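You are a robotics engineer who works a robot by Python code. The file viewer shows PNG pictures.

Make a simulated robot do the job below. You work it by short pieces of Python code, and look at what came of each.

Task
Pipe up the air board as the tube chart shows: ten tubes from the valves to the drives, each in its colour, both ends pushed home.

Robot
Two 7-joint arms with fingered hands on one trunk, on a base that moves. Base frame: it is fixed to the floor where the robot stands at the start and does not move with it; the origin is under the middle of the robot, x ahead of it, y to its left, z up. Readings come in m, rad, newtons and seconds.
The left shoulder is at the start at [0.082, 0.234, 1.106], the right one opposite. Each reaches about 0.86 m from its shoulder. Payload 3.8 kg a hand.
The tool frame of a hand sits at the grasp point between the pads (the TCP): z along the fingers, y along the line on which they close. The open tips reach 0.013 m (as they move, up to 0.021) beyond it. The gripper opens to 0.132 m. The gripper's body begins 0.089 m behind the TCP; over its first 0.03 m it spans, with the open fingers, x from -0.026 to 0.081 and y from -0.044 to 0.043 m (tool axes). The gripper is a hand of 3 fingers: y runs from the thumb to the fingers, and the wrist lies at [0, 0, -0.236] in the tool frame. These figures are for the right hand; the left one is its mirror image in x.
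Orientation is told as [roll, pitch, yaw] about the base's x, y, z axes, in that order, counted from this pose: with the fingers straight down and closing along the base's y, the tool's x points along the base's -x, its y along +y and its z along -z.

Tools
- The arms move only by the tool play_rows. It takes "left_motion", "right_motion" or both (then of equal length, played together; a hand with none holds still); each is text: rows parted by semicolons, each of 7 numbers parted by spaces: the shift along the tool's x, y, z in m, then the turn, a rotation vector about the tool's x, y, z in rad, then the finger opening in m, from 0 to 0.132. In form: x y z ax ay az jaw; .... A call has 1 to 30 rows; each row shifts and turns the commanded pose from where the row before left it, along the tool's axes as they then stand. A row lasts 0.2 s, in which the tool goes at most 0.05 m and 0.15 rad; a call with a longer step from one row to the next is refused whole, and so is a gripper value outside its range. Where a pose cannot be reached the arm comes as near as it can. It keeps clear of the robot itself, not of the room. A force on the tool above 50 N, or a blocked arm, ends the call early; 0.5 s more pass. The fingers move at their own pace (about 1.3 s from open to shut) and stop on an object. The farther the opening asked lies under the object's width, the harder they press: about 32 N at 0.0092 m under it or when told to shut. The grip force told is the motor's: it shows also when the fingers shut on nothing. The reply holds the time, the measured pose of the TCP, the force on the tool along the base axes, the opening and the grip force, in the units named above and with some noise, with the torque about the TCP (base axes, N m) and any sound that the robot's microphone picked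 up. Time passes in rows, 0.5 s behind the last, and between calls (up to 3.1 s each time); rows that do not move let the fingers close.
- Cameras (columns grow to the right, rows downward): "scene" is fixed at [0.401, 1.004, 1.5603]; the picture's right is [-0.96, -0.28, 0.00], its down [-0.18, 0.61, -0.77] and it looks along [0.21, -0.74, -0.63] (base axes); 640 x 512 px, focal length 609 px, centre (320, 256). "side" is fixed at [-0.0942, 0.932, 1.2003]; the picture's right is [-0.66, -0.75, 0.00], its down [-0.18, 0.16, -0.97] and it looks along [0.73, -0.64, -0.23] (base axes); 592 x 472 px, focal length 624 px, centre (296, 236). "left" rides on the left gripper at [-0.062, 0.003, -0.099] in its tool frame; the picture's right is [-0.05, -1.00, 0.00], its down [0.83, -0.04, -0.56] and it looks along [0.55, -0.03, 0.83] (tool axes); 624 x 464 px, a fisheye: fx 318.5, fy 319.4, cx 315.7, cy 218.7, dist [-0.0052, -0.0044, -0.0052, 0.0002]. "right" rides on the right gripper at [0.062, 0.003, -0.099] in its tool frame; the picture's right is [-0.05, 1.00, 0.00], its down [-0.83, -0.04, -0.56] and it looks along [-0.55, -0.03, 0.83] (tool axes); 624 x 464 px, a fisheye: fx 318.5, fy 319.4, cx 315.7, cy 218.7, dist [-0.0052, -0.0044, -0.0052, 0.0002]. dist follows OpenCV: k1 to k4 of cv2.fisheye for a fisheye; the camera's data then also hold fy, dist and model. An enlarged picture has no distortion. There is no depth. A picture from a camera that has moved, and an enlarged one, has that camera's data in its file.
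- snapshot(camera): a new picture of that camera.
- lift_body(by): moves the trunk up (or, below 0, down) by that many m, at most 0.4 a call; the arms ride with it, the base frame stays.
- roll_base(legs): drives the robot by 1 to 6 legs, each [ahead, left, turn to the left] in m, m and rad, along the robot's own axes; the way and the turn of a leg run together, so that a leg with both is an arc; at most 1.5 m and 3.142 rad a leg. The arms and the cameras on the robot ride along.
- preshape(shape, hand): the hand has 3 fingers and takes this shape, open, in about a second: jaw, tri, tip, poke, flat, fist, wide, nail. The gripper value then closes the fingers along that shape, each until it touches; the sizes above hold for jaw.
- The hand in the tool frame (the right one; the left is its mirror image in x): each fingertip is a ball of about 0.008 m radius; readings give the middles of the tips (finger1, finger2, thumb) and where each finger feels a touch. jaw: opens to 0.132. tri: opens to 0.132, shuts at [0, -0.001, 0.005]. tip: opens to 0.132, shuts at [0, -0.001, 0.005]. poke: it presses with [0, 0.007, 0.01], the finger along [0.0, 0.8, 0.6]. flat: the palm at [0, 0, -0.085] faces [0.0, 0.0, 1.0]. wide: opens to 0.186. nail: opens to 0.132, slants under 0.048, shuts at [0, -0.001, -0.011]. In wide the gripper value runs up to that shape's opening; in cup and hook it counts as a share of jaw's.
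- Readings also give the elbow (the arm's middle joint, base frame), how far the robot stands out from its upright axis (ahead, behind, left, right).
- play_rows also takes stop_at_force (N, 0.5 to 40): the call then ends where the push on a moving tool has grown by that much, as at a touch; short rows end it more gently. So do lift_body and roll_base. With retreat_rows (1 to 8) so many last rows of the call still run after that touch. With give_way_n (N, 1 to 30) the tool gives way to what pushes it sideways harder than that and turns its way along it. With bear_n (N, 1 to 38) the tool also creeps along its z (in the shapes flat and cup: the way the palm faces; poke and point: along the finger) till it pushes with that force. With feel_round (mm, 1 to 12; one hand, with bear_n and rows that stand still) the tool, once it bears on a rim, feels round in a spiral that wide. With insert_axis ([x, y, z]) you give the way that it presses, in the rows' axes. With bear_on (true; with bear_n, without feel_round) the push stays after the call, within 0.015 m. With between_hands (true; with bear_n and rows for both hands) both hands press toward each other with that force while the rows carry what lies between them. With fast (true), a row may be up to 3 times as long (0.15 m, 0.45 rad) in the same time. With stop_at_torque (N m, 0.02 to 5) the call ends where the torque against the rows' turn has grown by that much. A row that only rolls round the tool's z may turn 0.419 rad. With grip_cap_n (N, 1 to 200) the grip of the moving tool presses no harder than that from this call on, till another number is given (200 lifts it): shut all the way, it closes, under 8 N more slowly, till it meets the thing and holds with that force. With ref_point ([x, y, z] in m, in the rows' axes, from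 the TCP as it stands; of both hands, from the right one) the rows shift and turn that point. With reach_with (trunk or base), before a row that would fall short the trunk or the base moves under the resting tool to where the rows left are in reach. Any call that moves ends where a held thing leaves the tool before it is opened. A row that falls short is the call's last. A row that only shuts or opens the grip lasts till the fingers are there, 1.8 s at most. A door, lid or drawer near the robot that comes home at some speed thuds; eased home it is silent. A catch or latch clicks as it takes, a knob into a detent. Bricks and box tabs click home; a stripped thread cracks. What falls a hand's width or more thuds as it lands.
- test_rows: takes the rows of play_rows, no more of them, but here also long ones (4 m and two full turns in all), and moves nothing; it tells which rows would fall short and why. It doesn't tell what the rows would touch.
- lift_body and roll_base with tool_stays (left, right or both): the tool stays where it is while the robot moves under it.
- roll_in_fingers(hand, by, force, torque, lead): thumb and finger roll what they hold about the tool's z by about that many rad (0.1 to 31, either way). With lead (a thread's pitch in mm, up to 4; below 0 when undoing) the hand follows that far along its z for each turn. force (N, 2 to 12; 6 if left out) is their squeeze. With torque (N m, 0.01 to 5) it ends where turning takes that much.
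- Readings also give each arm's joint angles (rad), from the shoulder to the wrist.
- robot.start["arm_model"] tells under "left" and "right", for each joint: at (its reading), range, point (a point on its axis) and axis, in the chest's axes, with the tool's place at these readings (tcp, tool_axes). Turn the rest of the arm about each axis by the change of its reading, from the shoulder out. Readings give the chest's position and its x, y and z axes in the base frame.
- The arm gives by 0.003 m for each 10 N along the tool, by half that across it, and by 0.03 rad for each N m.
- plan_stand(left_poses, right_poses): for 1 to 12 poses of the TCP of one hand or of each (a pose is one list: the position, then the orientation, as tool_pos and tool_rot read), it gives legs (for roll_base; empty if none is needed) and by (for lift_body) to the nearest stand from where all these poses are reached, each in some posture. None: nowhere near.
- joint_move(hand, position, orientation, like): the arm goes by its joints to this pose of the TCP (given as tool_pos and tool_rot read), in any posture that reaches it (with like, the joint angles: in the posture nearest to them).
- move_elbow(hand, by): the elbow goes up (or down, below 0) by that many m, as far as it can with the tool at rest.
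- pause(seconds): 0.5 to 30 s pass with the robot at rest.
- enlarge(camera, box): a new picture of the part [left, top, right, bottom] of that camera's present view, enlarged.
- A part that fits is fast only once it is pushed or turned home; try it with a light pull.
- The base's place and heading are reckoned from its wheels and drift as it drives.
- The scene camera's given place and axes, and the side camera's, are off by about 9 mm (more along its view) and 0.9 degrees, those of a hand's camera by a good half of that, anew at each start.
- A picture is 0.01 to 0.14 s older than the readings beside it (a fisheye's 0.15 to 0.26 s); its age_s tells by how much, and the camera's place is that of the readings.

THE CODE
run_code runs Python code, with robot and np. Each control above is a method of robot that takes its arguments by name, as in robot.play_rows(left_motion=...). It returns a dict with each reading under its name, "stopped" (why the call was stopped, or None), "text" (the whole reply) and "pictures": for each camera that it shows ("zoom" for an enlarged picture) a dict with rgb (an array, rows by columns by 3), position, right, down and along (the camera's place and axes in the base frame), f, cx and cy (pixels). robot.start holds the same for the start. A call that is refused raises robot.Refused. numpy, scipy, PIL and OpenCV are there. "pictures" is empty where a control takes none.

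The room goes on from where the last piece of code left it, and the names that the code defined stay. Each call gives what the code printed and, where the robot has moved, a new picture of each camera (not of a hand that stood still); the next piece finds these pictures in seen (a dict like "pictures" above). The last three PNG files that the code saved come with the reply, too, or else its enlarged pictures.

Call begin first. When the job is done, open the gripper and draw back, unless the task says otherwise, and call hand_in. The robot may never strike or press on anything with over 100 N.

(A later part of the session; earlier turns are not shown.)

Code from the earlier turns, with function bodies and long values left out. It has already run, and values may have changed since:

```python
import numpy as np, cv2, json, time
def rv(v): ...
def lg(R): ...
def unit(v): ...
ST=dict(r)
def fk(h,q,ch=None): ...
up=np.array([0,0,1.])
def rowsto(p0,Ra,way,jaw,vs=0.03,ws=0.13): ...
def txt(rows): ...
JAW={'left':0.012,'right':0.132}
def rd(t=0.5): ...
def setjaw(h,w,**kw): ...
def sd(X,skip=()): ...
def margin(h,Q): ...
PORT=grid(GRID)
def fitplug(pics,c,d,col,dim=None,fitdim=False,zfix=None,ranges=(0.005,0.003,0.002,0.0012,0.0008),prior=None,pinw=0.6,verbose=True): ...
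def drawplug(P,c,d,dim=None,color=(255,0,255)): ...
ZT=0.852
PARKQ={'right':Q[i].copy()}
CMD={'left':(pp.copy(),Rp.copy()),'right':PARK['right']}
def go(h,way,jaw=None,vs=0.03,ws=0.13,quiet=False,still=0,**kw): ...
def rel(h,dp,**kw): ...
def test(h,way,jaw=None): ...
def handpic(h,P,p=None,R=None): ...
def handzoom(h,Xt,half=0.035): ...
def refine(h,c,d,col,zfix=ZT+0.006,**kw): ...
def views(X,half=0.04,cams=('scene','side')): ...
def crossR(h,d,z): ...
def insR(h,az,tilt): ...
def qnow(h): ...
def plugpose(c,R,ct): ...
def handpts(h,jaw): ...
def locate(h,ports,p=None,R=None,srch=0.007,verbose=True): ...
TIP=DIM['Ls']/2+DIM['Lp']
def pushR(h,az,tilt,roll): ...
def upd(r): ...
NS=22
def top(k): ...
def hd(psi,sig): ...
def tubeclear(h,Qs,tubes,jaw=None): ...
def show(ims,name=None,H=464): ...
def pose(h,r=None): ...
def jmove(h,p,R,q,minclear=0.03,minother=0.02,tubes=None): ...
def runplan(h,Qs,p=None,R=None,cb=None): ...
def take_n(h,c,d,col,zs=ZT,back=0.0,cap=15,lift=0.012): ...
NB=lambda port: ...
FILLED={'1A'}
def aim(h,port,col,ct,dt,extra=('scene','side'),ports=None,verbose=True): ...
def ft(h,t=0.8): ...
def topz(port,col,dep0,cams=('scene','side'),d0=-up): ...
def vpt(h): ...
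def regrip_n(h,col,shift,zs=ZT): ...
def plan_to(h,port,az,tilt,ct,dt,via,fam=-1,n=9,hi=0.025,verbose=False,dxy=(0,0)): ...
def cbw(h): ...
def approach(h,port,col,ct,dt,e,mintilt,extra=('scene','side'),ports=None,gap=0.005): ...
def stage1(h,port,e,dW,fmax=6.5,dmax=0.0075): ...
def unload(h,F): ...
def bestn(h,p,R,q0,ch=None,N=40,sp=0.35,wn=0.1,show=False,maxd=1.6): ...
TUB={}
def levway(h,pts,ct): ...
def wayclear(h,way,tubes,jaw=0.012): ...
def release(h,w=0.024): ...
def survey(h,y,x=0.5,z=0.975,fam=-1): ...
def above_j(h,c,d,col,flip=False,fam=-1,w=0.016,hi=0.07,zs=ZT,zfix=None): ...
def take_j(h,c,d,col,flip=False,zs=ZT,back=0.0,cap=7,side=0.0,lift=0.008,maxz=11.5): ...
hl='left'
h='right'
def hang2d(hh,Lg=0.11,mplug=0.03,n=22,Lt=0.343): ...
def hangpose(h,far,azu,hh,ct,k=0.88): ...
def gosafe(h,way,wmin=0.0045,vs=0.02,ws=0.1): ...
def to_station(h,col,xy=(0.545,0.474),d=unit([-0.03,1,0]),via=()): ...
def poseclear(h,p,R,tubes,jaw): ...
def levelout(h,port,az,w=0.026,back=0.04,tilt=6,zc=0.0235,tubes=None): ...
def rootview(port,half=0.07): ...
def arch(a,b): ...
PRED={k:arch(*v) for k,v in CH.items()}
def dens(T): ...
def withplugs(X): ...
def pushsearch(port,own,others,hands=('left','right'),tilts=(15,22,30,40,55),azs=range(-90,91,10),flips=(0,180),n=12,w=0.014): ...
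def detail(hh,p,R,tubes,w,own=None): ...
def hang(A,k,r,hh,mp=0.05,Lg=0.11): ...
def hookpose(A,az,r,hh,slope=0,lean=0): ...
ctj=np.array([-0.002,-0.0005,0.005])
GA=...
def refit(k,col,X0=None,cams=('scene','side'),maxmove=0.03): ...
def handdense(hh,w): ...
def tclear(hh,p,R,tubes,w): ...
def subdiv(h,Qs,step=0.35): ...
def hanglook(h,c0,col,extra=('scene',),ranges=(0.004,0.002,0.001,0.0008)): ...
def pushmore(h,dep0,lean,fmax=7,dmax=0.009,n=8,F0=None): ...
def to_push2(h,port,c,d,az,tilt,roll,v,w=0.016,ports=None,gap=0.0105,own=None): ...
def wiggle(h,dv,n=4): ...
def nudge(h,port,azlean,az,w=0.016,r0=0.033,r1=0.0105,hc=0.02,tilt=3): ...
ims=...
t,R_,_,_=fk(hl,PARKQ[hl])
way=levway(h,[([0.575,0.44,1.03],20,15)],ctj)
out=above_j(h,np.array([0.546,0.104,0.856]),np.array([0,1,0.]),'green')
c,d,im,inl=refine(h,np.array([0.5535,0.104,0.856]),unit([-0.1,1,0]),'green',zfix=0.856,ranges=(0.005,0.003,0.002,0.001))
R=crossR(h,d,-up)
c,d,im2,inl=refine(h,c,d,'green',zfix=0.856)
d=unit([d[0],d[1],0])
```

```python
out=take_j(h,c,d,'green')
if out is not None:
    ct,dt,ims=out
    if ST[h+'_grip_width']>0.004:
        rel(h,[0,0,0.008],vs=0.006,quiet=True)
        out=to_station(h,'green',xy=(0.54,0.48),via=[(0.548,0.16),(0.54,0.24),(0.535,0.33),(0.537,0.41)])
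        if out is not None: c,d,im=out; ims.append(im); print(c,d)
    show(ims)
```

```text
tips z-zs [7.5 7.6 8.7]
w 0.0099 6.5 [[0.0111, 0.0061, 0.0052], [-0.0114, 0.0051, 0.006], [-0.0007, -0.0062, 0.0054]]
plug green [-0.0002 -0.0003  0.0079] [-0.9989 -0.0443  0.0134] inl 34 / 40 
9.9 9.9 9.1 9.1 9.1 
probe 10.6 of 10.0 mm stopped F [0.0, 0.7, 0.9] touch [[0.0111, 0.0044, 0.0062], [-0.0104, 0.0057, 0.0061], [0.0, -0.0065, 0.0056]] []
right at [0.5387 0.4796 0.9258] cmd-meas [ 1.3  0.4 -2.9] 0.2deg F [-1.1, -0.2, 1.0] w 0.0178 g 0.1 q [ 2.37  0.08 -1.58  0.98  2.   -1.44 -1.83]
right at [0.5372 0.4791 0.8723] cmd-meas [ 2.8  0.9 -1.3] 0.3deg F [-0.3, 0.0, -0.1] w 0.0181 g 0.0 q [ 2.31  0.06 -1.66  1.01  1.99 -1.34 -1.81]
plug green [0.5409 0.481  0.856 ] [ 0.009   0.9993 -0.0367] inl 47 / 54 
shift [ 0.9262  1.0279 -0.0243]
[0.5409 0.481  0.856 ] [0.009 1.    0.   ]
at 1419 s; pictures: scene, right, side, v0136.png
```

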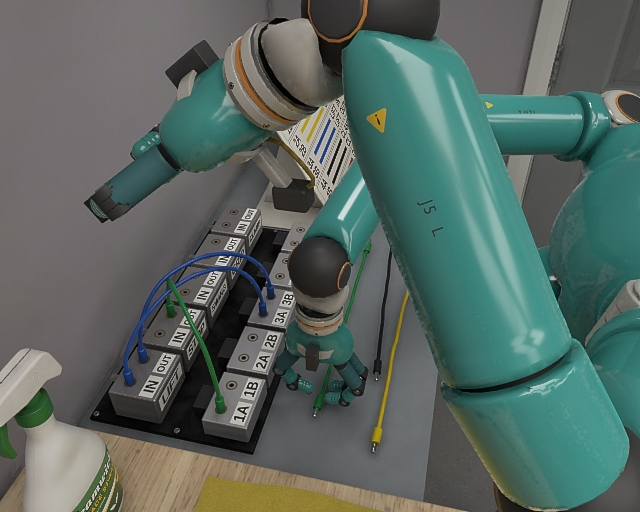

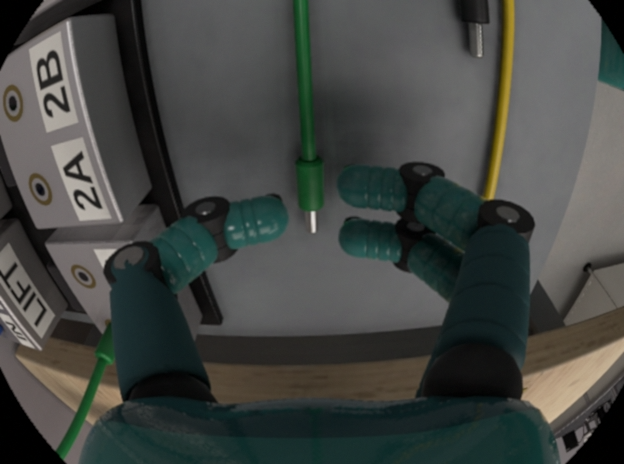

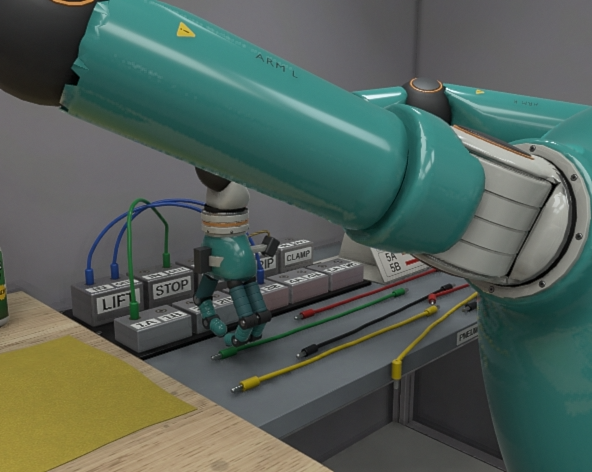

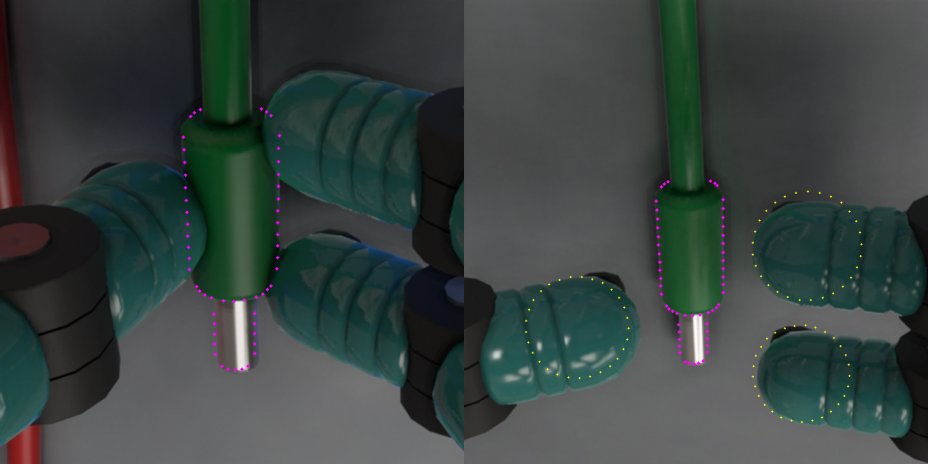

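```python
out=take_n(h,c,d,'green',back=0.0018)
if out is not None:
    ct,dt,ims=out; print(np.round(ct*1e3,1),np.round(dt,3))
    if abs(ct[0]+0.0012)>0.0009: ct,dt,im2=regrip_n(h,'green',-(ct[0]+0.0012)); ims+=im2
    show(ims)
    rel(h,[0,0,0.045],vs=0.012,quiet=True); print(ST[h+'_grip_width'])
    for az in (18,24,30,36):
        Ri=insR(h,az,3); p_,_=plugpose(PORT['1B']+[0,0,0.018],Ri,ct); print(az,detail(h,p_,Ri,TUB,0.018))
    Qs,pi_,Ri,ok=plan_to(h,'1B',24,3,ct,dt,via=[(0.545,0.475,0.955),(0.575,0.48,0.975)],dxy=(-0.03,-0.015),verbose=True)
    print(ok,'tubeclear',tubeclear(h,Qs,list(TUB.values()),jaw=0.012))
```

```text
probe 17.8 of 24.0 mm stopped F [0.2, 0.4, 0.8] touch [None, None, [0.0002, -0.0182, -0.0032]] []
tips z-zs [6.7 6.  7.3] tcp z-zs -4.7
right at [0.5387 0.4786 0.8469] cmd-meas [ 1.5  0.6 -3.7] 0.2deg F [-0.6, 0.1, 3.9] w 0.0187 g 0.0 q [ 2.26  0.03 -1.67  0.99  1.95 -1.31 -1.77]
w 0.0067 14.7 [[0.0123, 0.0101, -0.0105], [-0.0122, 0.0105, -0.0112], [-0.0003, -0.0132, -0.0113]] [[0.0103, 0.0057, -0.0106], [-0.0104, 0.0049, -0.0109], [-0.0006, -0.0065, -0.0101]]
plug green [-0.0022 -0.0009 -0.008 ] [-0.9993  0.0368 -0.0032] inl 31 / 40 
[-2.2 -0.9 -8. ] [-0.999  0.037 -0.003]
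right at [0.5387 0.4811 0.8466] cmd-meas [ 1.5 -0.9 -3.1] 0.2deg F [0.5, 0.5, 4.7] w 0.0179 g 0.1 q [ 2.26  0.03 -1.66  0.98  1.93 -1.32 -1.77]
w 0.0074 14.8 [[0.0114, 0.0051, -0.0105], [-0.0103, 0.0052, -0.011], [0.0001, -0.0069, -0.0109]]
plug green [-0.0011 -0.0006 -0.008 ] [-0.999   0.03   -0.0329] inl 29 / 37 
0.0074
18 g_a Tmid 7 | b_a F1kn 70 | b_b F1kn 109 | valves F2mid -4
24 g_a Tmid 12 | b_a F1kn 66 | b_b F1kn 106 | valves F2mid -4
30 g_a Tmid 16 | b_a F1kn 64 | b_b F1kn 104 | valves F2mid -4
36 g_a Tmid 20 | b_a F1kn 63 | b_b F1kn 102 | valves F2mid -4
right [ 2.09  0.09 -1.9   1.46  0.01 -1.37 -2.53] marg 0.47 clear 0.032 elbow [0.47 0.17 1.09]
[ 2.38  0.07 -1.56  1.12  1.76 -1.44 -1.86] [0.541 0.48  0.926] pin [-0.26  0.96 -0.09] z [ 0.21 -0.06 -0.98] clr 0.036 valves other 0.189
[ 2.42  0.07 -1.56  1.26  1.57 -1.48 -1.94] [0.543 0.477 0.941] pin [-0.45  0.85 -0.26] z [ 0.41 -0.09 -0.91] clr 0.053 valves other 0.157
[ 2.46  0.08 -1.57  1.41  1.38 -1.51 -2.02] [0.545 0.475 0.955] pin [-0.56  0.69 -0.45] z [ 0.6  -0.08 -0.79] clr 0.071 table other 0.121
[ 2.46  0.08 -1.61  1.53  1.17 -1.53 -2.1 ] [0.555 0.477 0.962] pin [-0.58  0.52 -0.62] z [ 0.75 -0.02 -0.66] clr 0.080 table other 0.108
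[ 2.44  0.1  -1.65  1.63  0.97 -1.55 -2.18] [0.565 0.478 0.968] pin [-0.54  0.35 -0.76] z [ 0.85  0.07 -0.53] clr 0.080 valves other 0.108
[ 2.41  0.12 -1.7   1.72  0.75 -1.56 -2.27] [0.575 0.48  0.975] pin [-0.45  0.21 -0.87] z [ 0.9   0.17 -0.39] clr 0.073 valves other 0.113
[ 2.34  0.14 -1.77  1.74  0.52 -1.54 -2.35] [0.593 0.485 0.964] pin [-0.35  0.1  -0.93] z [ 0.92  0.26 -0.28] clr 0.052 valves other 0.131
[ 2.26  0.14 -1.83  1.72  0.3  -1.51 -2.43] [0.61  0.489 0.954] pin [-0.22  0.02 -0.98] z [ 0.92  0.34 -0.17] clr 0.037 valves other 0.164
[ 2.19  0.14 -1.9   1.65  0.09 -1.48 -2.51] [0.628 0.494 0.943] pin [-0.07 -0.06 -1.  ] z [ 0.91  0.41 -0.05] clr 0.029 valves other 0.199
clear 0.029 other 0.108
True tubeclear 0.04639811678926925
at 1438 s; pictures: scene, right, side, v0137.png
```

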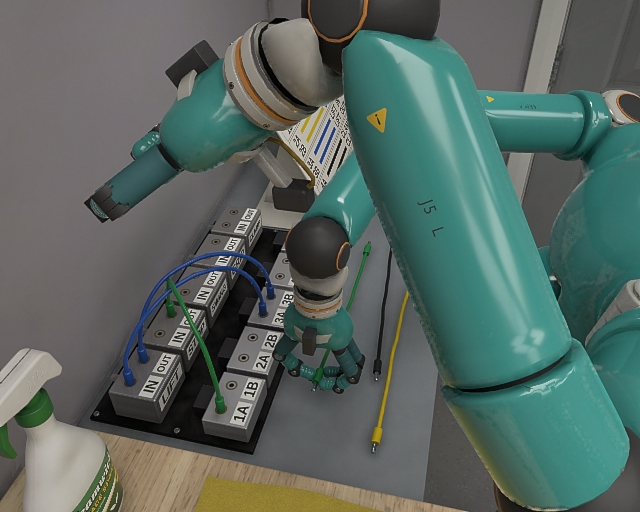

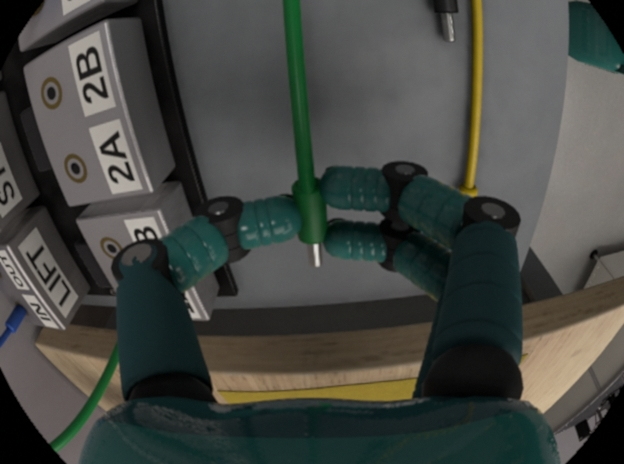

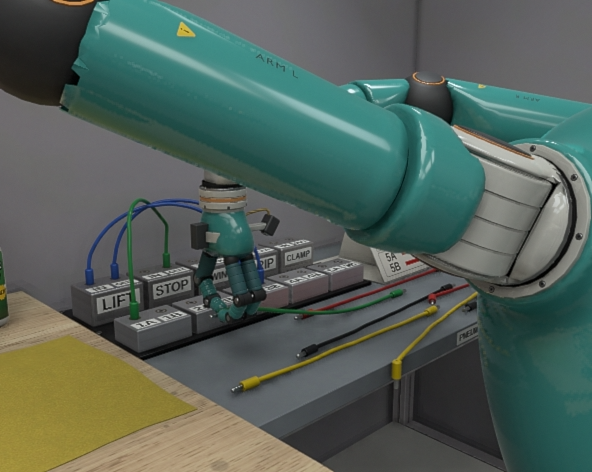

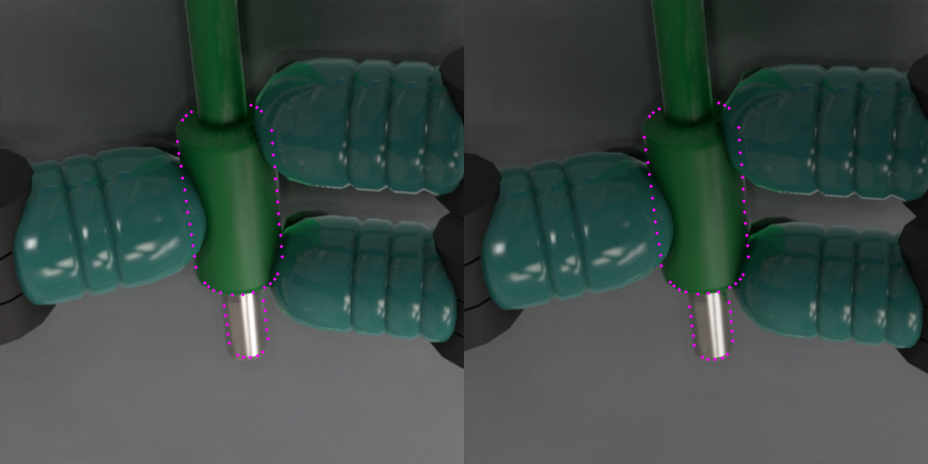

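```python
ok=runplan(h,Qs,pi_,Ri,cb=cbw(h)); rd()
if ok:
    PP=['1B','2A','2B','STOP_IN','SWING_IN','SWING_OUT']
    ct,dt,e,dW,ims=aim(h,'1B','green',ct,dt,ports=PP)
    mv=np.array([-e[0]*0.8,-e[1]*0.8,-0.006]); rel(h,mv,vs=0.01,quiet=True); e=e+mv
    ct,dt,e,dW,ims,jump=approach(h,'1B','green',ct,dt,e,1.5,ports=PP); print(ST[h+'_grip_width']); show(ims)
```

```text
7.4 7.3 7.2 6.4 6.1 6.0 6.2 6.2 6.1 right at [0.6356 0.4972 0.9453] cmd-meas [-0.1 -0.3 -1.7] 0.2deg F [-0.6, -0.2, 0.8] w 0.0061 g 15.1 q [ 2.19  0.14 -1.9   1.66  0.09 -1.48 -2.51]
locate [('STOP_IN', 0.93), ('SWING_IN', 0.91), ('SWING_OUT', 0.91)] dp [ 0.3 -0.2 -0.1] dr [ 0.08  0.01 -0.02] res 0.02
ct [ 0.4 -0.8 -7.9] dt [-1.    -0.016 -0.023] tip-port [-31.5 -15.1  28.2] d [-0.077 -0.014 -0.997] inl 69
locate [('1B', 0.85), ('STOP_IN', 0.9), ('SWING_IN', 0.89)] dp [ 0.2 -0.3  1.1] dr [ 0.09 -0.05 -0.04] res 0.08
ct [ 0.4 -0.7 -7.3] dt [-0.997 -0.022 -0.073] tip-port [-1.8 -1.1  4.6] d [-0.097 -0.034 -0.995] inl 75
in-hand tip change 0.7 mm
0.0062
at 1452 s; pictures: scene, right, side, v0138.png
```

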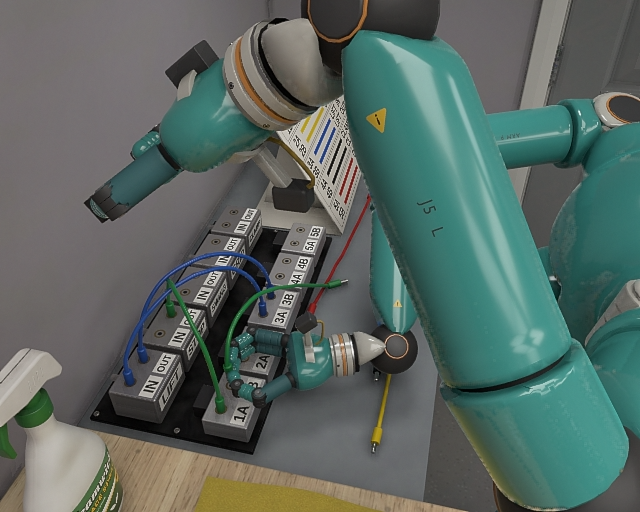

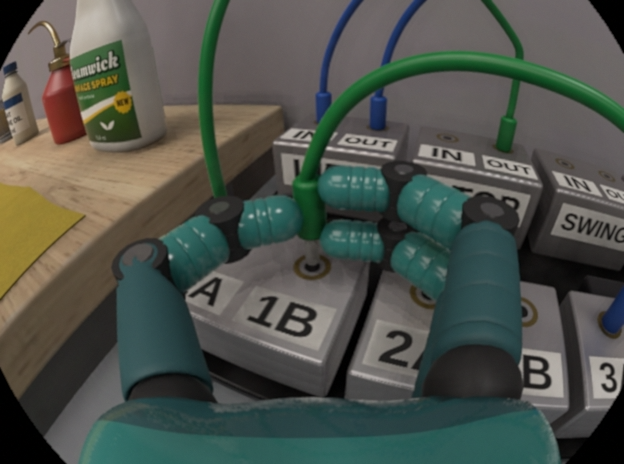

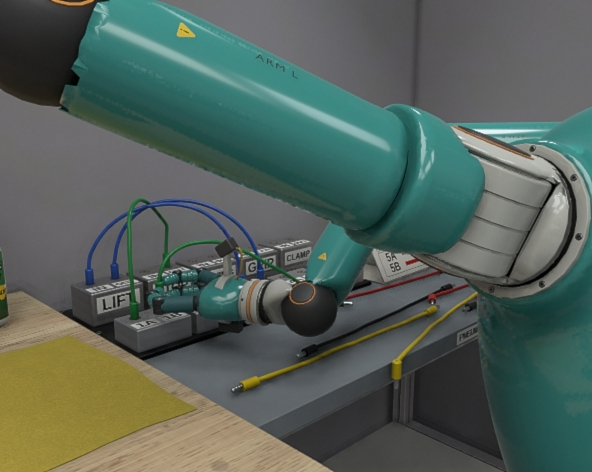

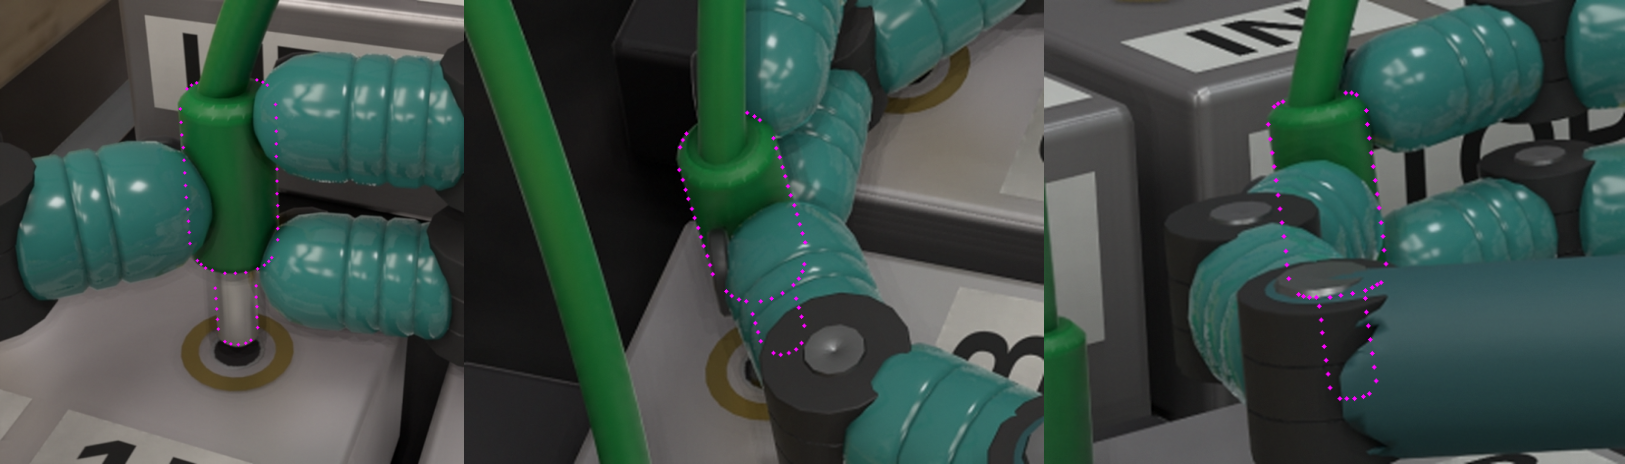

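```python
dep,F=stage1(h,'1B',e,dW)
c,d,ims=topz('1B','green',dep); show(ims+[handzoom(h,ct,0.035)['rgb']])
```

```text
0.2/0.2 F[-0.0, 0.3, -0.2] T0.02 w6.2
1.4/0.5 F[-0.7, -0.4, 1.5] T0.05 w6.1
2.6/1.3 F[-1.1, -0.4, 2.3] T0.07 w6.1
3.8/1.2 F[-1.7, -0.1, 4.4] T0.07 w6.2
5.0/3.2 F[-2.4, 0.1, 3.0] T0.09 w6.2
6.2/4.5 F[-1.1, 0.4, 2.9] T0.08 w6.2
7.4/4.6 F[-0.8, 0.2, 4.7] T0.03 w6.1
8.6/6.0 F[0.2, 1.0, 4.4] T0.06 w6.0
9.8/7.1 F[-0.4, 1.0, 4.6] T0.08 w6.0
11.0/7.2 F[-0.6, 0.4, 6.5] T0.16 w5.6
1B depth 6.8 lean [3.  1.6] inl 44
at 1462 s; pictures: scene, right, side, v0139.png
```

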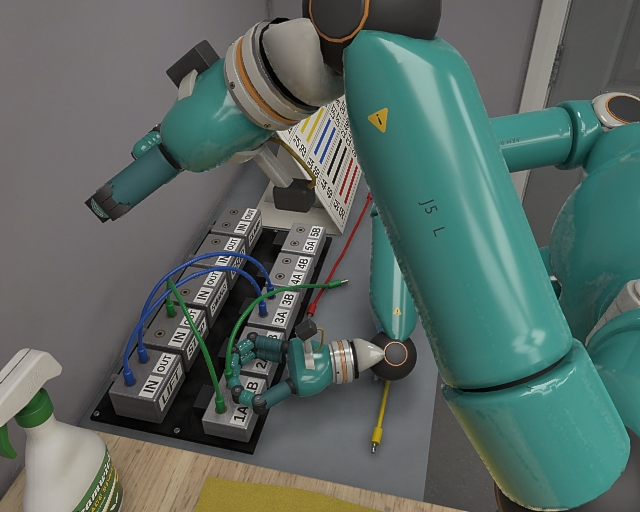

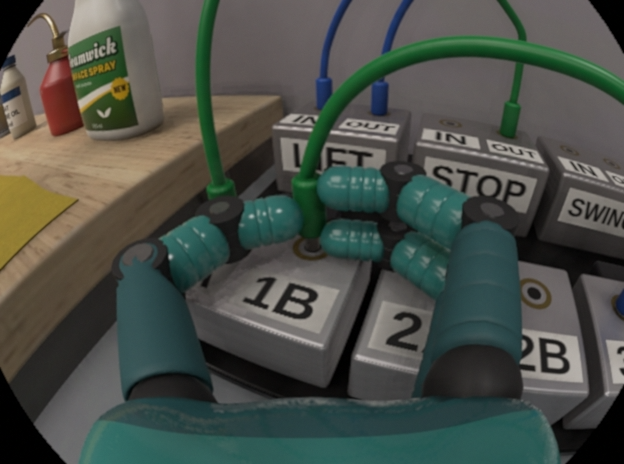

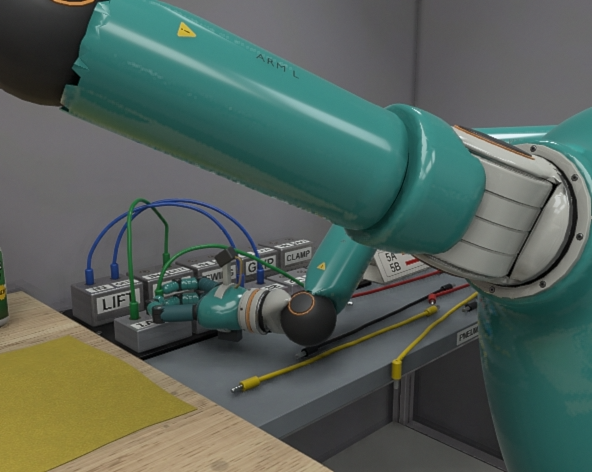

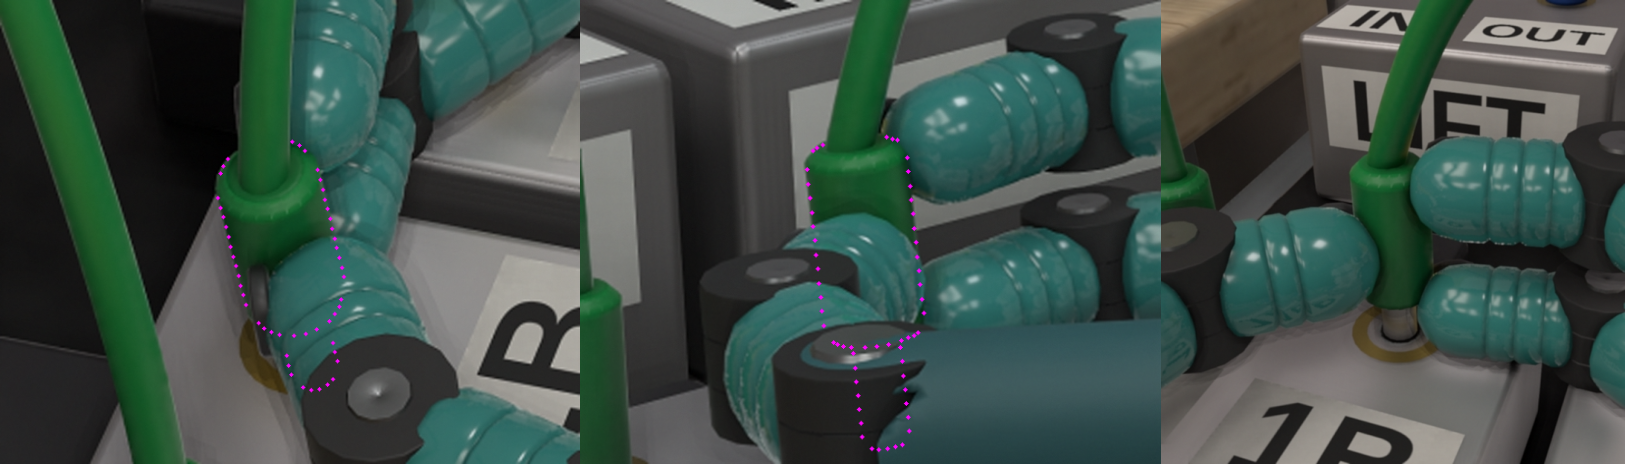

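```python
def pushdown2(h,fmax=17,step=0.002,n=16,gain=0.00035):
    z0=pose(h)[0][2]; F0,T0=ft(h); F0=F0*[0.5,0.5,1]; log=[]; F=np.zeros(3); snapped=False; lat=np.zeros(3)
    for i in range(n):
        dl=np.r_[F[:2],0]; nl=np.linalg.norm(dl); dl=dl*max(nl-0.6,0)/max(nl,1e-6)*gain
        if np.linalg.norm(lat+dl)>0.006: dl*=0
        lat+=dl; dp=dl+[0,0,-step if F[2]<fmax else 0]
        if F[2]>=fmax and np.linalg.norm(dl)<1e-4: break
        p,R=CMD[h]; r=upd(robot.play_rows(**{h+'_motion':txt(rowsto(p,R,[(p+dp,R)],JAW[h],0.002)+[[0,0,0,0,0,0,JAW[h]]]*2)})); CMD[h]=(p+dp,R)
        F=np.array(ST[h+'_mean force'])-F0; hd_=[l for l in r['text'].split('\n') if 'heard' in l]
        log.append('%.1fmm F%s w%.1f %s'%((z0-pose(h)[0][2])*1e3,np.round(F,1).tolist(),ST[h+'_grip_width']*1e3,hd_ or ''))
        if any('snap' in l for l in hd_): snapped=True; break
        if r['stopped'] or np.linalg.norm(F[:2])>7 or z0-pose(h)[0][2]>0.016: break
    print('\n'.join(log),'\nlat',np.round(lat*1e3,1)); return snapped
for tl in (18,24,30):
    Rp=pushR(h,26,tl,30); print(tl,detail(h,top('1B')+[0,0,0.008]-Rp@vpt(h),Rp,TUB,0.004))
unload(h,F)
ptop=to_push2(h,'1B',c,d,26,20,30,vpt(h),w=0.016,ports=['2A','2B','STOP_IN','SWING_IN','SWING_OUT'])
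print(ptop); show([handzoom(h,vpt(h),0.035)['rgb']]+[P['rgb'] for P in views(PORT['1B']+[0,0,0.03],0.04)])
```

```text
18 g_a Tmid 14 | b_a F2kn 68 | b_b F1kn 95 | valves Tmid 10
24 g_a Tmid 15 | b_a F1kn 66 | b_b F1kn 92 | valves Tmid 11
30 g_a Tmid 15 | b_a F1kn 64 | b_b F1kn 89 | valves Tmid 13
locate [('2B', 0.64), ('STOP_IN', 0.81), ('SWING_IN', 0.84)] dp [-0.7 -0.4  2.1] dr [ 0.08 -0.13 -0.08] res 0.08
locate [('2A', 0.94), ('2B', 0.74), ('SWING_OUT', 0.92)] dp [ 0.4 -0.4  0.3] dr [-0.03 -0.09 -0.15] res 0.08
notch error [ 0.   0.8 -0.3]
[0.6598 0.5101 0.9231]
at 1470 s; pictures: scene, right, side, v0140.png
```

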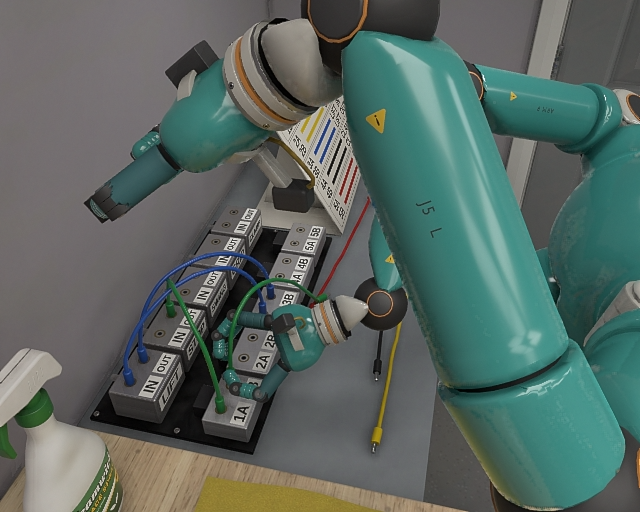

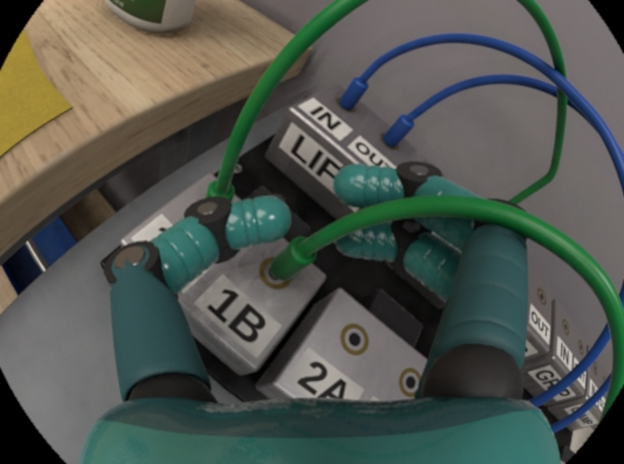

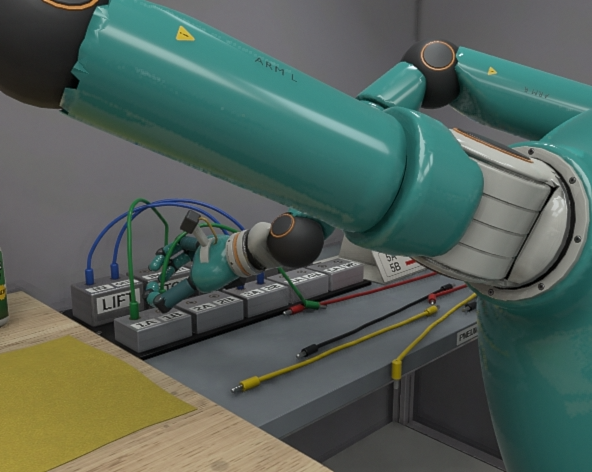

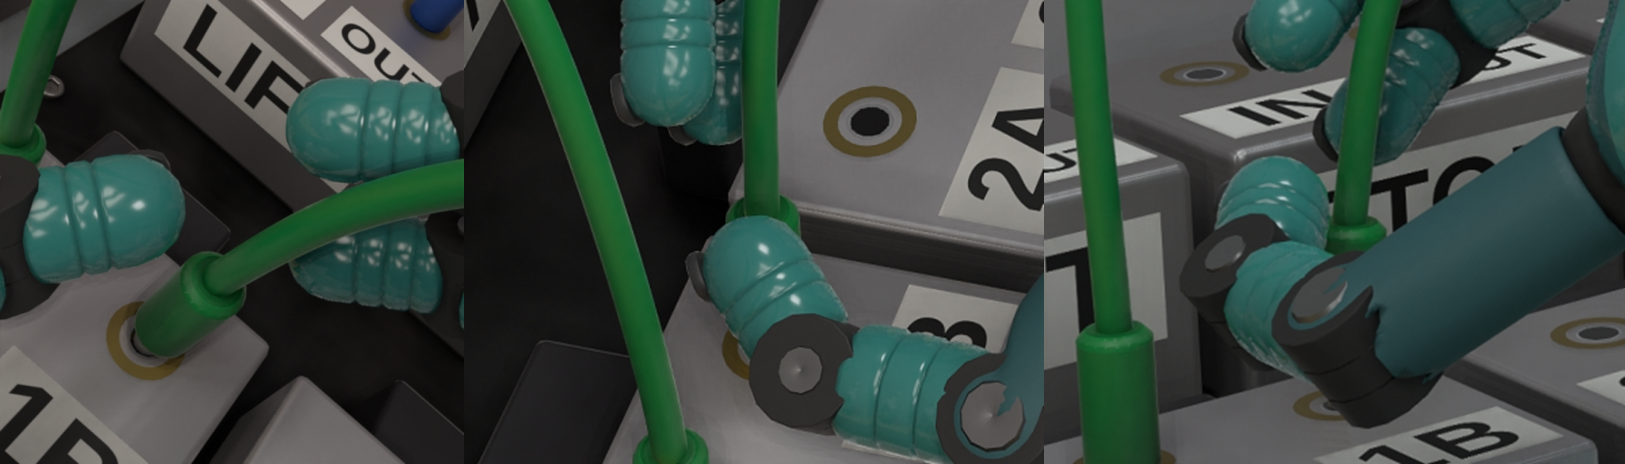

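```python
def plugin(h,port,col,dep0,d0=-up,ports=None,cams=('scene','side')):
    pt,Rt=locate(h,ports or [k for k in NB(port) if k!=port and k not in FILLED],verbose=False)
    c0=PORT[port]-d0*(TIP-dep0)
    pics=[handpic(h,handzoom(h,Rt.T@(c0-pt),0.03),pt,Rt)]+views(c0,0.025,cams)
    c,d,_,inl=fitplug(pics,c0,d0,col,ranges=(0.003,0.002,0.001,0.0008),prior=lambda c,d:np.r_[((c+(TIP-0.003)*d-PORT[port])*6000)[:2],d[:2]*5],verbose=False)
    ptop=c-0.01185*d; print(port,'depth %.1f'%((PORT[port][2]-(c+TIP*d)[2])*1e3),'lean',np.round(np.degrees(-d[:2]),1),'inl',inl)
    return c,d,ptop,pt,Rt,[drawplug(P,c,d) for P in pics]
c,d,ptop,pt,Rt,ims=plugin(h,'1B','green',0.0068,unit([0.04,0.07,-1]),ports=['2A','2B','SWING_IN','SWING_OUT'])
e=pt+Rt@vpt(h)-ptop; print('notch - top',np.round(e*1e3,1)); show(ims)
```

```text
1B depth 6.9 lean [-1.1 -4.1] inl 55
notch - top [ 2.5  3.9 10.4]
at 1470 s; pictures: v0141.png
```

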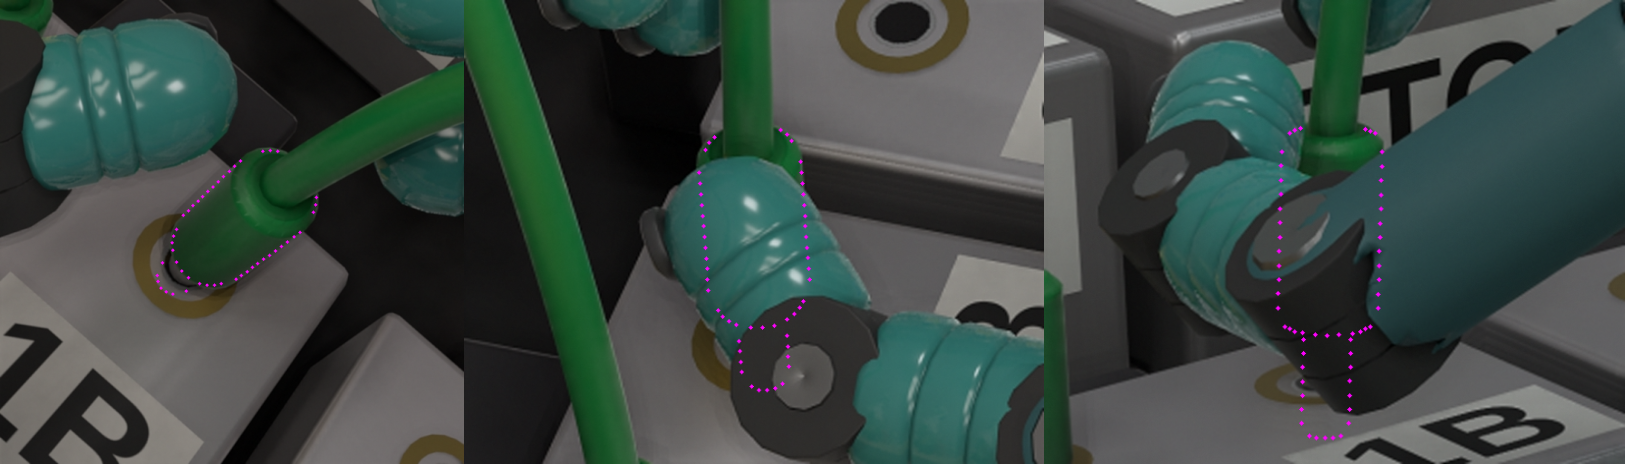

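```python
rel(h,[-0.0025,-0.0032,0],vs=0.003,quiet=True); setjaw(h,0.0,grip_cap_n=14); print(ST[h+'_grip_width'])
sn=pushdown2(h)
if sn: release(h,0.02); FILLED.add('1B')
c,d,ims=topz('1B','green',0.0143); show(ims+[handzoom(h,vpt(h),0.05)['rgb']])
```

```text
0.0001
1.9mm F[0.1, -0.2, 0.1] w0.1 
4.6mm F[0.7, -0.2, 2.5] w0.1 
5.1mm F[-0.3, 0.4, 3.3] w0.1 
5.6mm F[-0.1, -0.1, 4.9] w0.1 
6.8mm F[-0.5, -0.2, 6.0] w0.1 
7.3mm F[-0.7, 0.0, 8.0] w0.1 
8.2mm F[-1.1, 0.0, 11.0] w0.1 
9.9mm F[-0.1, -0.3, 11.9] w0.1 
13.4mm F[-1.0, -0.2, 9.2] w0.1 ['heard: snap'] 
lat [-0.2  0.   0. ]
right at [0.6659 0.5158 0.9207] cmd-meas [ 1.2 -0.8 -8.2] 0.5deg F [-1.6, 0.2, 12.7] w 0.0001 g 14.5 q [ 2.51  0.05 -2.14  1.51  0.54 -0.98 -2.86]
home push [-1.56  0.59 11.89]
1B depth 15.1 lean [ 0.6 -0.8] inl 23
at 1486 s; pictures: scene, right, side, v0142.png
```

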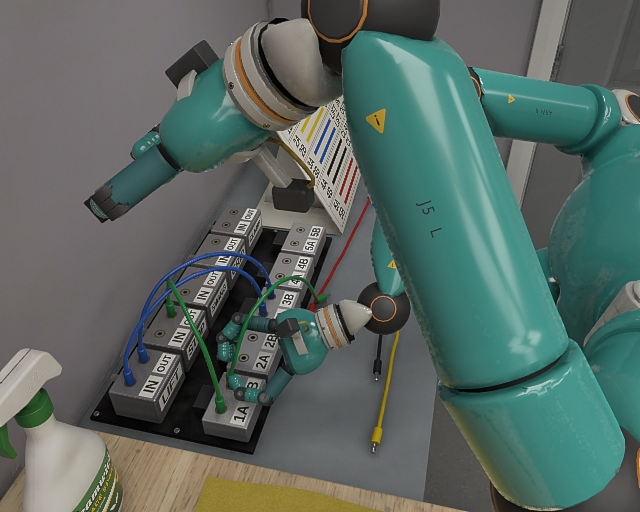

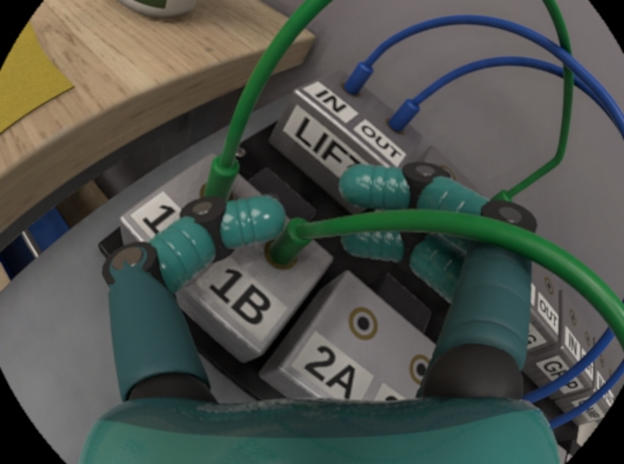

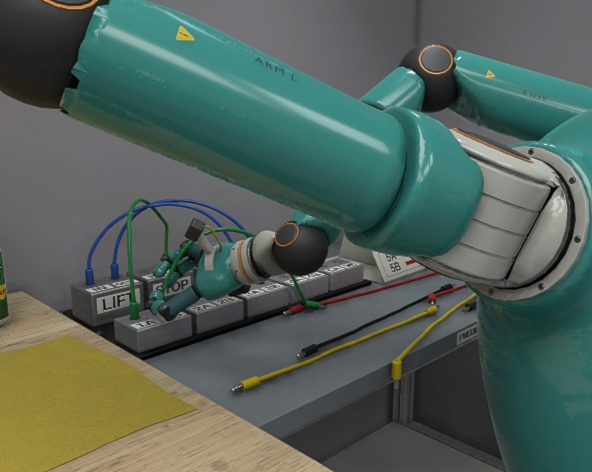

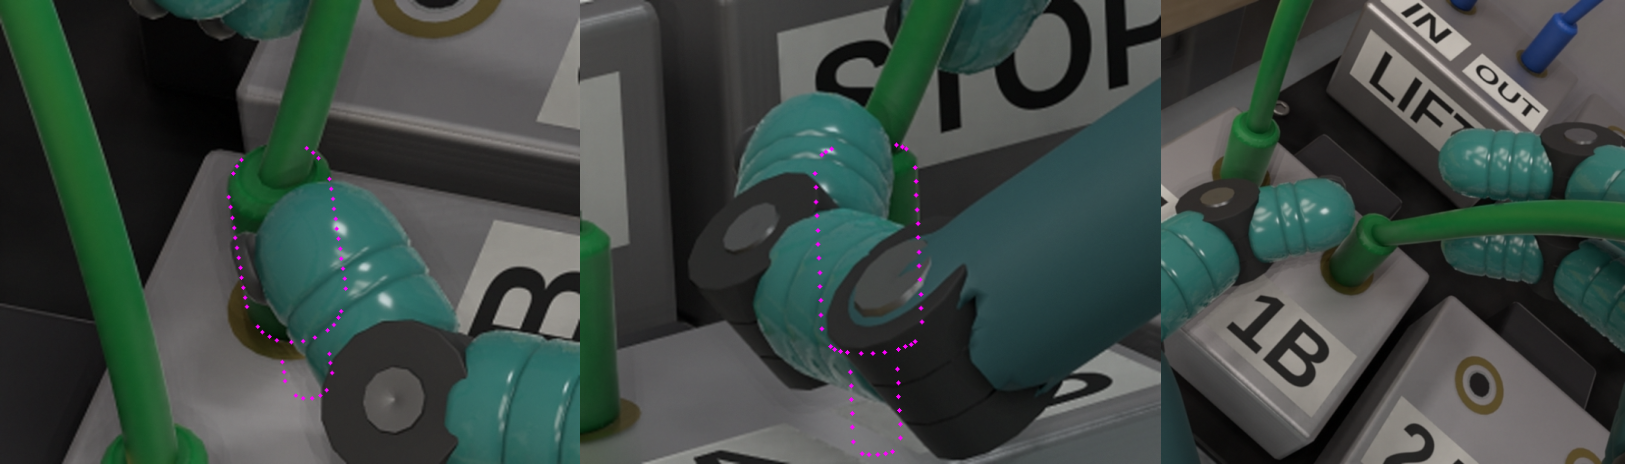

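```python
def locksearch(h,port,azl,tubes,hs=(0.07,0.085,0.1),ws=(0.005,0.02),azs=(15,26,40,55,70),off=0.012,n=12):
    res=[]; tp=top(port); sy=1
    for w in ws:
      for az in azs:
        for tilt in (3,12,25):
          for roll in (0,20,40,60):
            for hh in hs:
                R=pushR(h,az,tilt,roll); cp=np.array([0.022*(1 if h=='right' else -1),0.045+0.3*w,-0.055]); p=tp+hd(azl,0)*off+[0,0,hh]-R@cp
                H=handpts(h,w); Xs=p+H[:,:3]@R.T; ax=np.array([tp+[0,0,z] for z in np.linspace(-0.02,hh*0.5,8)])
                o=[tclear(h,p,R,tubes,w),(sd(Xs)[0]-H[:,3]).min(),(np.linalg.norm(Xs[:,None]-ax[None],axis=-1)-H[:,3:4]-0.003).min()]
                res.append((round(min(o[0],o[1],o[2]+0.003)*1e3,1),w,az,tilt,roll,hh,np.round(np.array(o)*1e3).tolist()))
    res.sort(reverse=True)
    for r_ in res[:n]: print(r_)
p,R=CMD[h]; print('contact now',np.round((p+R@np.array([0.022,0.052,-0.055])-top('1B'))*1e3))
locksearch(h,'1B',-112,list(TUB.values()),n=20)
```

```text
contact now [ -9. -41.  68.]
(np.float64(13.6), 0.02, 15, 3, 20, 0.085, [14.0, 40.0, 13.0])
(np.float64(13.3), 0.02, 15, 3, 20, 0.07, [14.0, 26.0, 10.0])
(np.float64(12.1), 0.02, 15, 3, 20, 0.1, [12.0, 55.0, 16.0])
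(np.float64(10.3), 0.005, 15, 3, 20, 0.07, [10.0, 27.0, 11.0])
(np.float64(9.7), 0.005, 15, 3, 20, 0.085, [10.0, 42.0, 13.0])
(np.float64(9.1), 0.005, 15, 3, 60, 0.1, [9.0, 15.0, 6.0])
(np.float64(8.9), 0.005, 55, 12, 60, 0.1, [9.0, 15.0, 7.0])
(np.float64(8.4), 0.02, 55, 12, 60, 0.1, [9.0, 8.0, 10.0])
(np.float64(8.4), 0.02, 40, 12, 60, 0.1, [9.0, 8.0, 9.0])
(np.float64(8.4), 0.02, 15, 12, 60, 0.1, [9.0, 8.0, 7.0])
(np.float64(8.2), 0.005, 40, 12, 60, 0.1, [11.0, 15.0, 5.0])
(np.float64(8.1), 0.005, 26, 3, 60, 0.1, [8.0, 15.0, 8.0])
(np.float64(8.1), 0.005, 15, 3, 20, 0.1, [8.0, 57.0, 17.0])
(np.float64(7.6), 0.02, 26, 3, 20, 0.07, [8.0, 25.0, 9.0])
(np.float64(7.4), 0.02, 70, 25, 60, 0.1, [11.0, 13.0, 4.0])
(np.float64(7.3), 0.02, 26, 12, 60, 0.1, [7.0, 8.0, 8.0])
(np.float64(7.2), 0.02, 26, 3, 20, 0.085, [7.0, 39.0, 11.0])
(np.float64(7.0), 0.02, 15, 12, 20, 0.07, [7.0, 24.0, 11.0])
(np.float64(7.0), 0.005, 26, 12, 60, 0.1, [12.0, 15.0, 4.0])
(np.float64(6.9), 0.005, 15, 12, 60, 0.1, [13.0, 15.0, 4.0])
at 1486 s; pictures: none, as the robot has not moved
```

```python
def leadway(h,port,azl,az,tilt,roll,hh,off=0.012,w=0.005,n=4):
    tp=top(port); p,R=CMD[h]; cp=np.array([0.022*(1 if h=='right' else -1),0.045+0.3*w,-0.055]); a=p+R@cp-tp; b=hd(azl,0)*off+[0,0,hh]; R1=pushR(h,az,tilt,roll); wv=lg(R1@R.T); way=[]
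    for f in np.linspace(0,1,n+1)[1:]:
        x=unit(unit(a)*(1-f)+unit(b)*f)*(np.linalg.norm(a)*(1-f)+np.linalg.norm(b)*f); Rf=rv(wv*f)@R; way.append((tp+x-Rf@cp,Rf))
    return way
for az in (30,45,60):
  for tl,rl in ((6,10),(20,25),(35,25),(45,20)):
    for hh in (0.08,0.095):
        way=leadway(h,'1B',-112,az,tl,rl,hh); q=bestn(h,*way[-1],qnow(h),N=15)
        print(az,tl,rl,hh,[int(1e3*tclear(h,*P,[TUB['g_a']],0.005)) for P in way],detail(h,*way[-1],TUB,0.005),None if q is None else round(float(margin(h,q)),2))
```

```text
30 6 10 0.08 [5, -3, -8, 1] g_a F1tip 2 | b_a F1kn 72 | b_b F1mid 91 | valves F2tip 51 0.42
30 6 10 0.095 [7, -1, -8, -2] g_a F1tip -2 | b_a F1kn 66 | b_b F1mid 89 | valves box 65 0.43
30 20 25 0.08 [10, 5, 0, -6] g_a Ttip -6 | b_a F1kn 71 | b_b F1mid 94 | valves Tmid 28 0.18
30 20 25 0.095 [12, 7, 1, -5] g_a Ttip -6 | b_a F1kn 64 | b_b F1kn 91 | valves Tmid 43 0.13
30 35 25 0.08 [14, 12, 10, 7] g_a F1tip 8 | b_a F1kn 72 | b_b F1kn 98 | valves Tmid 26 0.03
30 35 25 0.095 [16, 14, 11, 7] g_a F1tip 7 | b_a F1kn 66 | b_b F1kn 93 | valves Tmid 41 0.03
30 45 20 0.08 [16, 16, 15, 9] g_a F1tip 10 | b_a F1kn 74 | b_b F1kn 100 | valves Tmid 31 None
30 45 20 0.095 [17, 18, 16, 9] g_a F1tip 10 | b_a F1kn 67 | b_b F1kn 94 | valves Tmid 46 None
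45 6 10 0.08 [9, 1, 0, -7] g_a F1tip -8 | b_a F1kn 73 | b_b F1kn 98 | valves box 50 0.53
45 6 10 0.095 [10, 3, 0, -7] g_a F1tip -6 | b_a F1kn 67 | b_b F1kn 93 | valves box 61 0.5
45 20 25 0.08 [14, 10, 6, 0] g_a F1tip -0 | b_a F1kn 72 | b_b F1kn 96 | valves Tmid 28 0.35
45 20 25 0.095 [15, 12, 8, 0] g_a F1tip -0 | b_a F1kn 65 | b_b F1kn 91 | valves Tmid 43 0.36
45 35 25 0.08 [17, 18, 13, 9] g_a F1tip 9 | b_a F1kn 72 | b_b F1kn 97 | valves Tmid 27 0.23
45 35 25 0.095 [19, 19, 15, 9] g_a F1tip 9 | b_a F1kn 66 | b_b F1kn 92 | valves Tmid 41 0.2
45 45 20 0.08 [19, 21, 16, 14] g_a F1tip 15 | b_a F1kn 74 | b_b F1kn 99 | valves F2tip 33 0.05
45 45 20 0.095 [20, 22, 18, 15] g_a F1tip 15 | b_a F1kn 67 | b_b F1kn 94 | valves F2tip 48 0.03
60 6 10 0.08 [12, 8, 1, -1] g_a F2tip -0 | b_a F1kn 75 | b_b F1kn 99 | valves box 43 0.52
60 6 10 0.095 [13, 9, 3, -1] g_a F2tip 1 | b_a F1kn 68 | b_b F1kn 94 | valves box 55 0.52
60 20 25 0.08 [16, 14, 8, 5] g_a F1tip 6 | b_a p3 70 | b_b p1 94 | valves Tmid 29 0.43
60 20 25 0.095 [17, 16, 9, 5] g_a F1tip 7 | b_a F1kn 66 | b_b F2kn 90 | valves Tmid 43 0.42
60 35 25 0.08 [20, 19, 16, 14] g_a F1tip 16 | b_a F2base 69 | b_b p3 95 | valves Tmid 30 0.35
60 35 25 0.095 [21, 21, 17, 15] g_a F1tip 16 | b_a F2base 63 | b_b F2kn 90 | valves Tmid 44 0.3
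60 45 20 0.08 [22, 22, 21, 20] g_a F1tip 22 | b_a F2base 68 | b_b F2base 96 | valves F2tip 33 0.22
60 45 20 0.095 [23, 23, 22, 20] g_a F1mid 22 | b_a F2base 63 | b_b F2kn 91 | valves F2tip 48 0.2
at 1486 s; pictures: none, as the robot has not moved
```

```python
setjaw(h,0.006); way=leadway(h,'1B',-112,36,29,23,0.092,off=0.010); tt=test(h,way); print(tt[:200])
if 'every row' in tt:
    for P in way:
        go(h,P,vs=0.008,ws=0.06,quiet=True); F,T=ft(h); print(F)
        if np.linalg.norm(F)>3: break
show(rootview('1B',0.08)[::-1])
```

```text
every row is in reach
[ 0.86 -0.64 -1.56]
[ 0.76 -0.77 -0.27]
[ 1.04 -0.31 -1.71]
[ 0.29 -0.22 -1.06]
at 1494 s; pictures: scene, right, side, v0143.png
```

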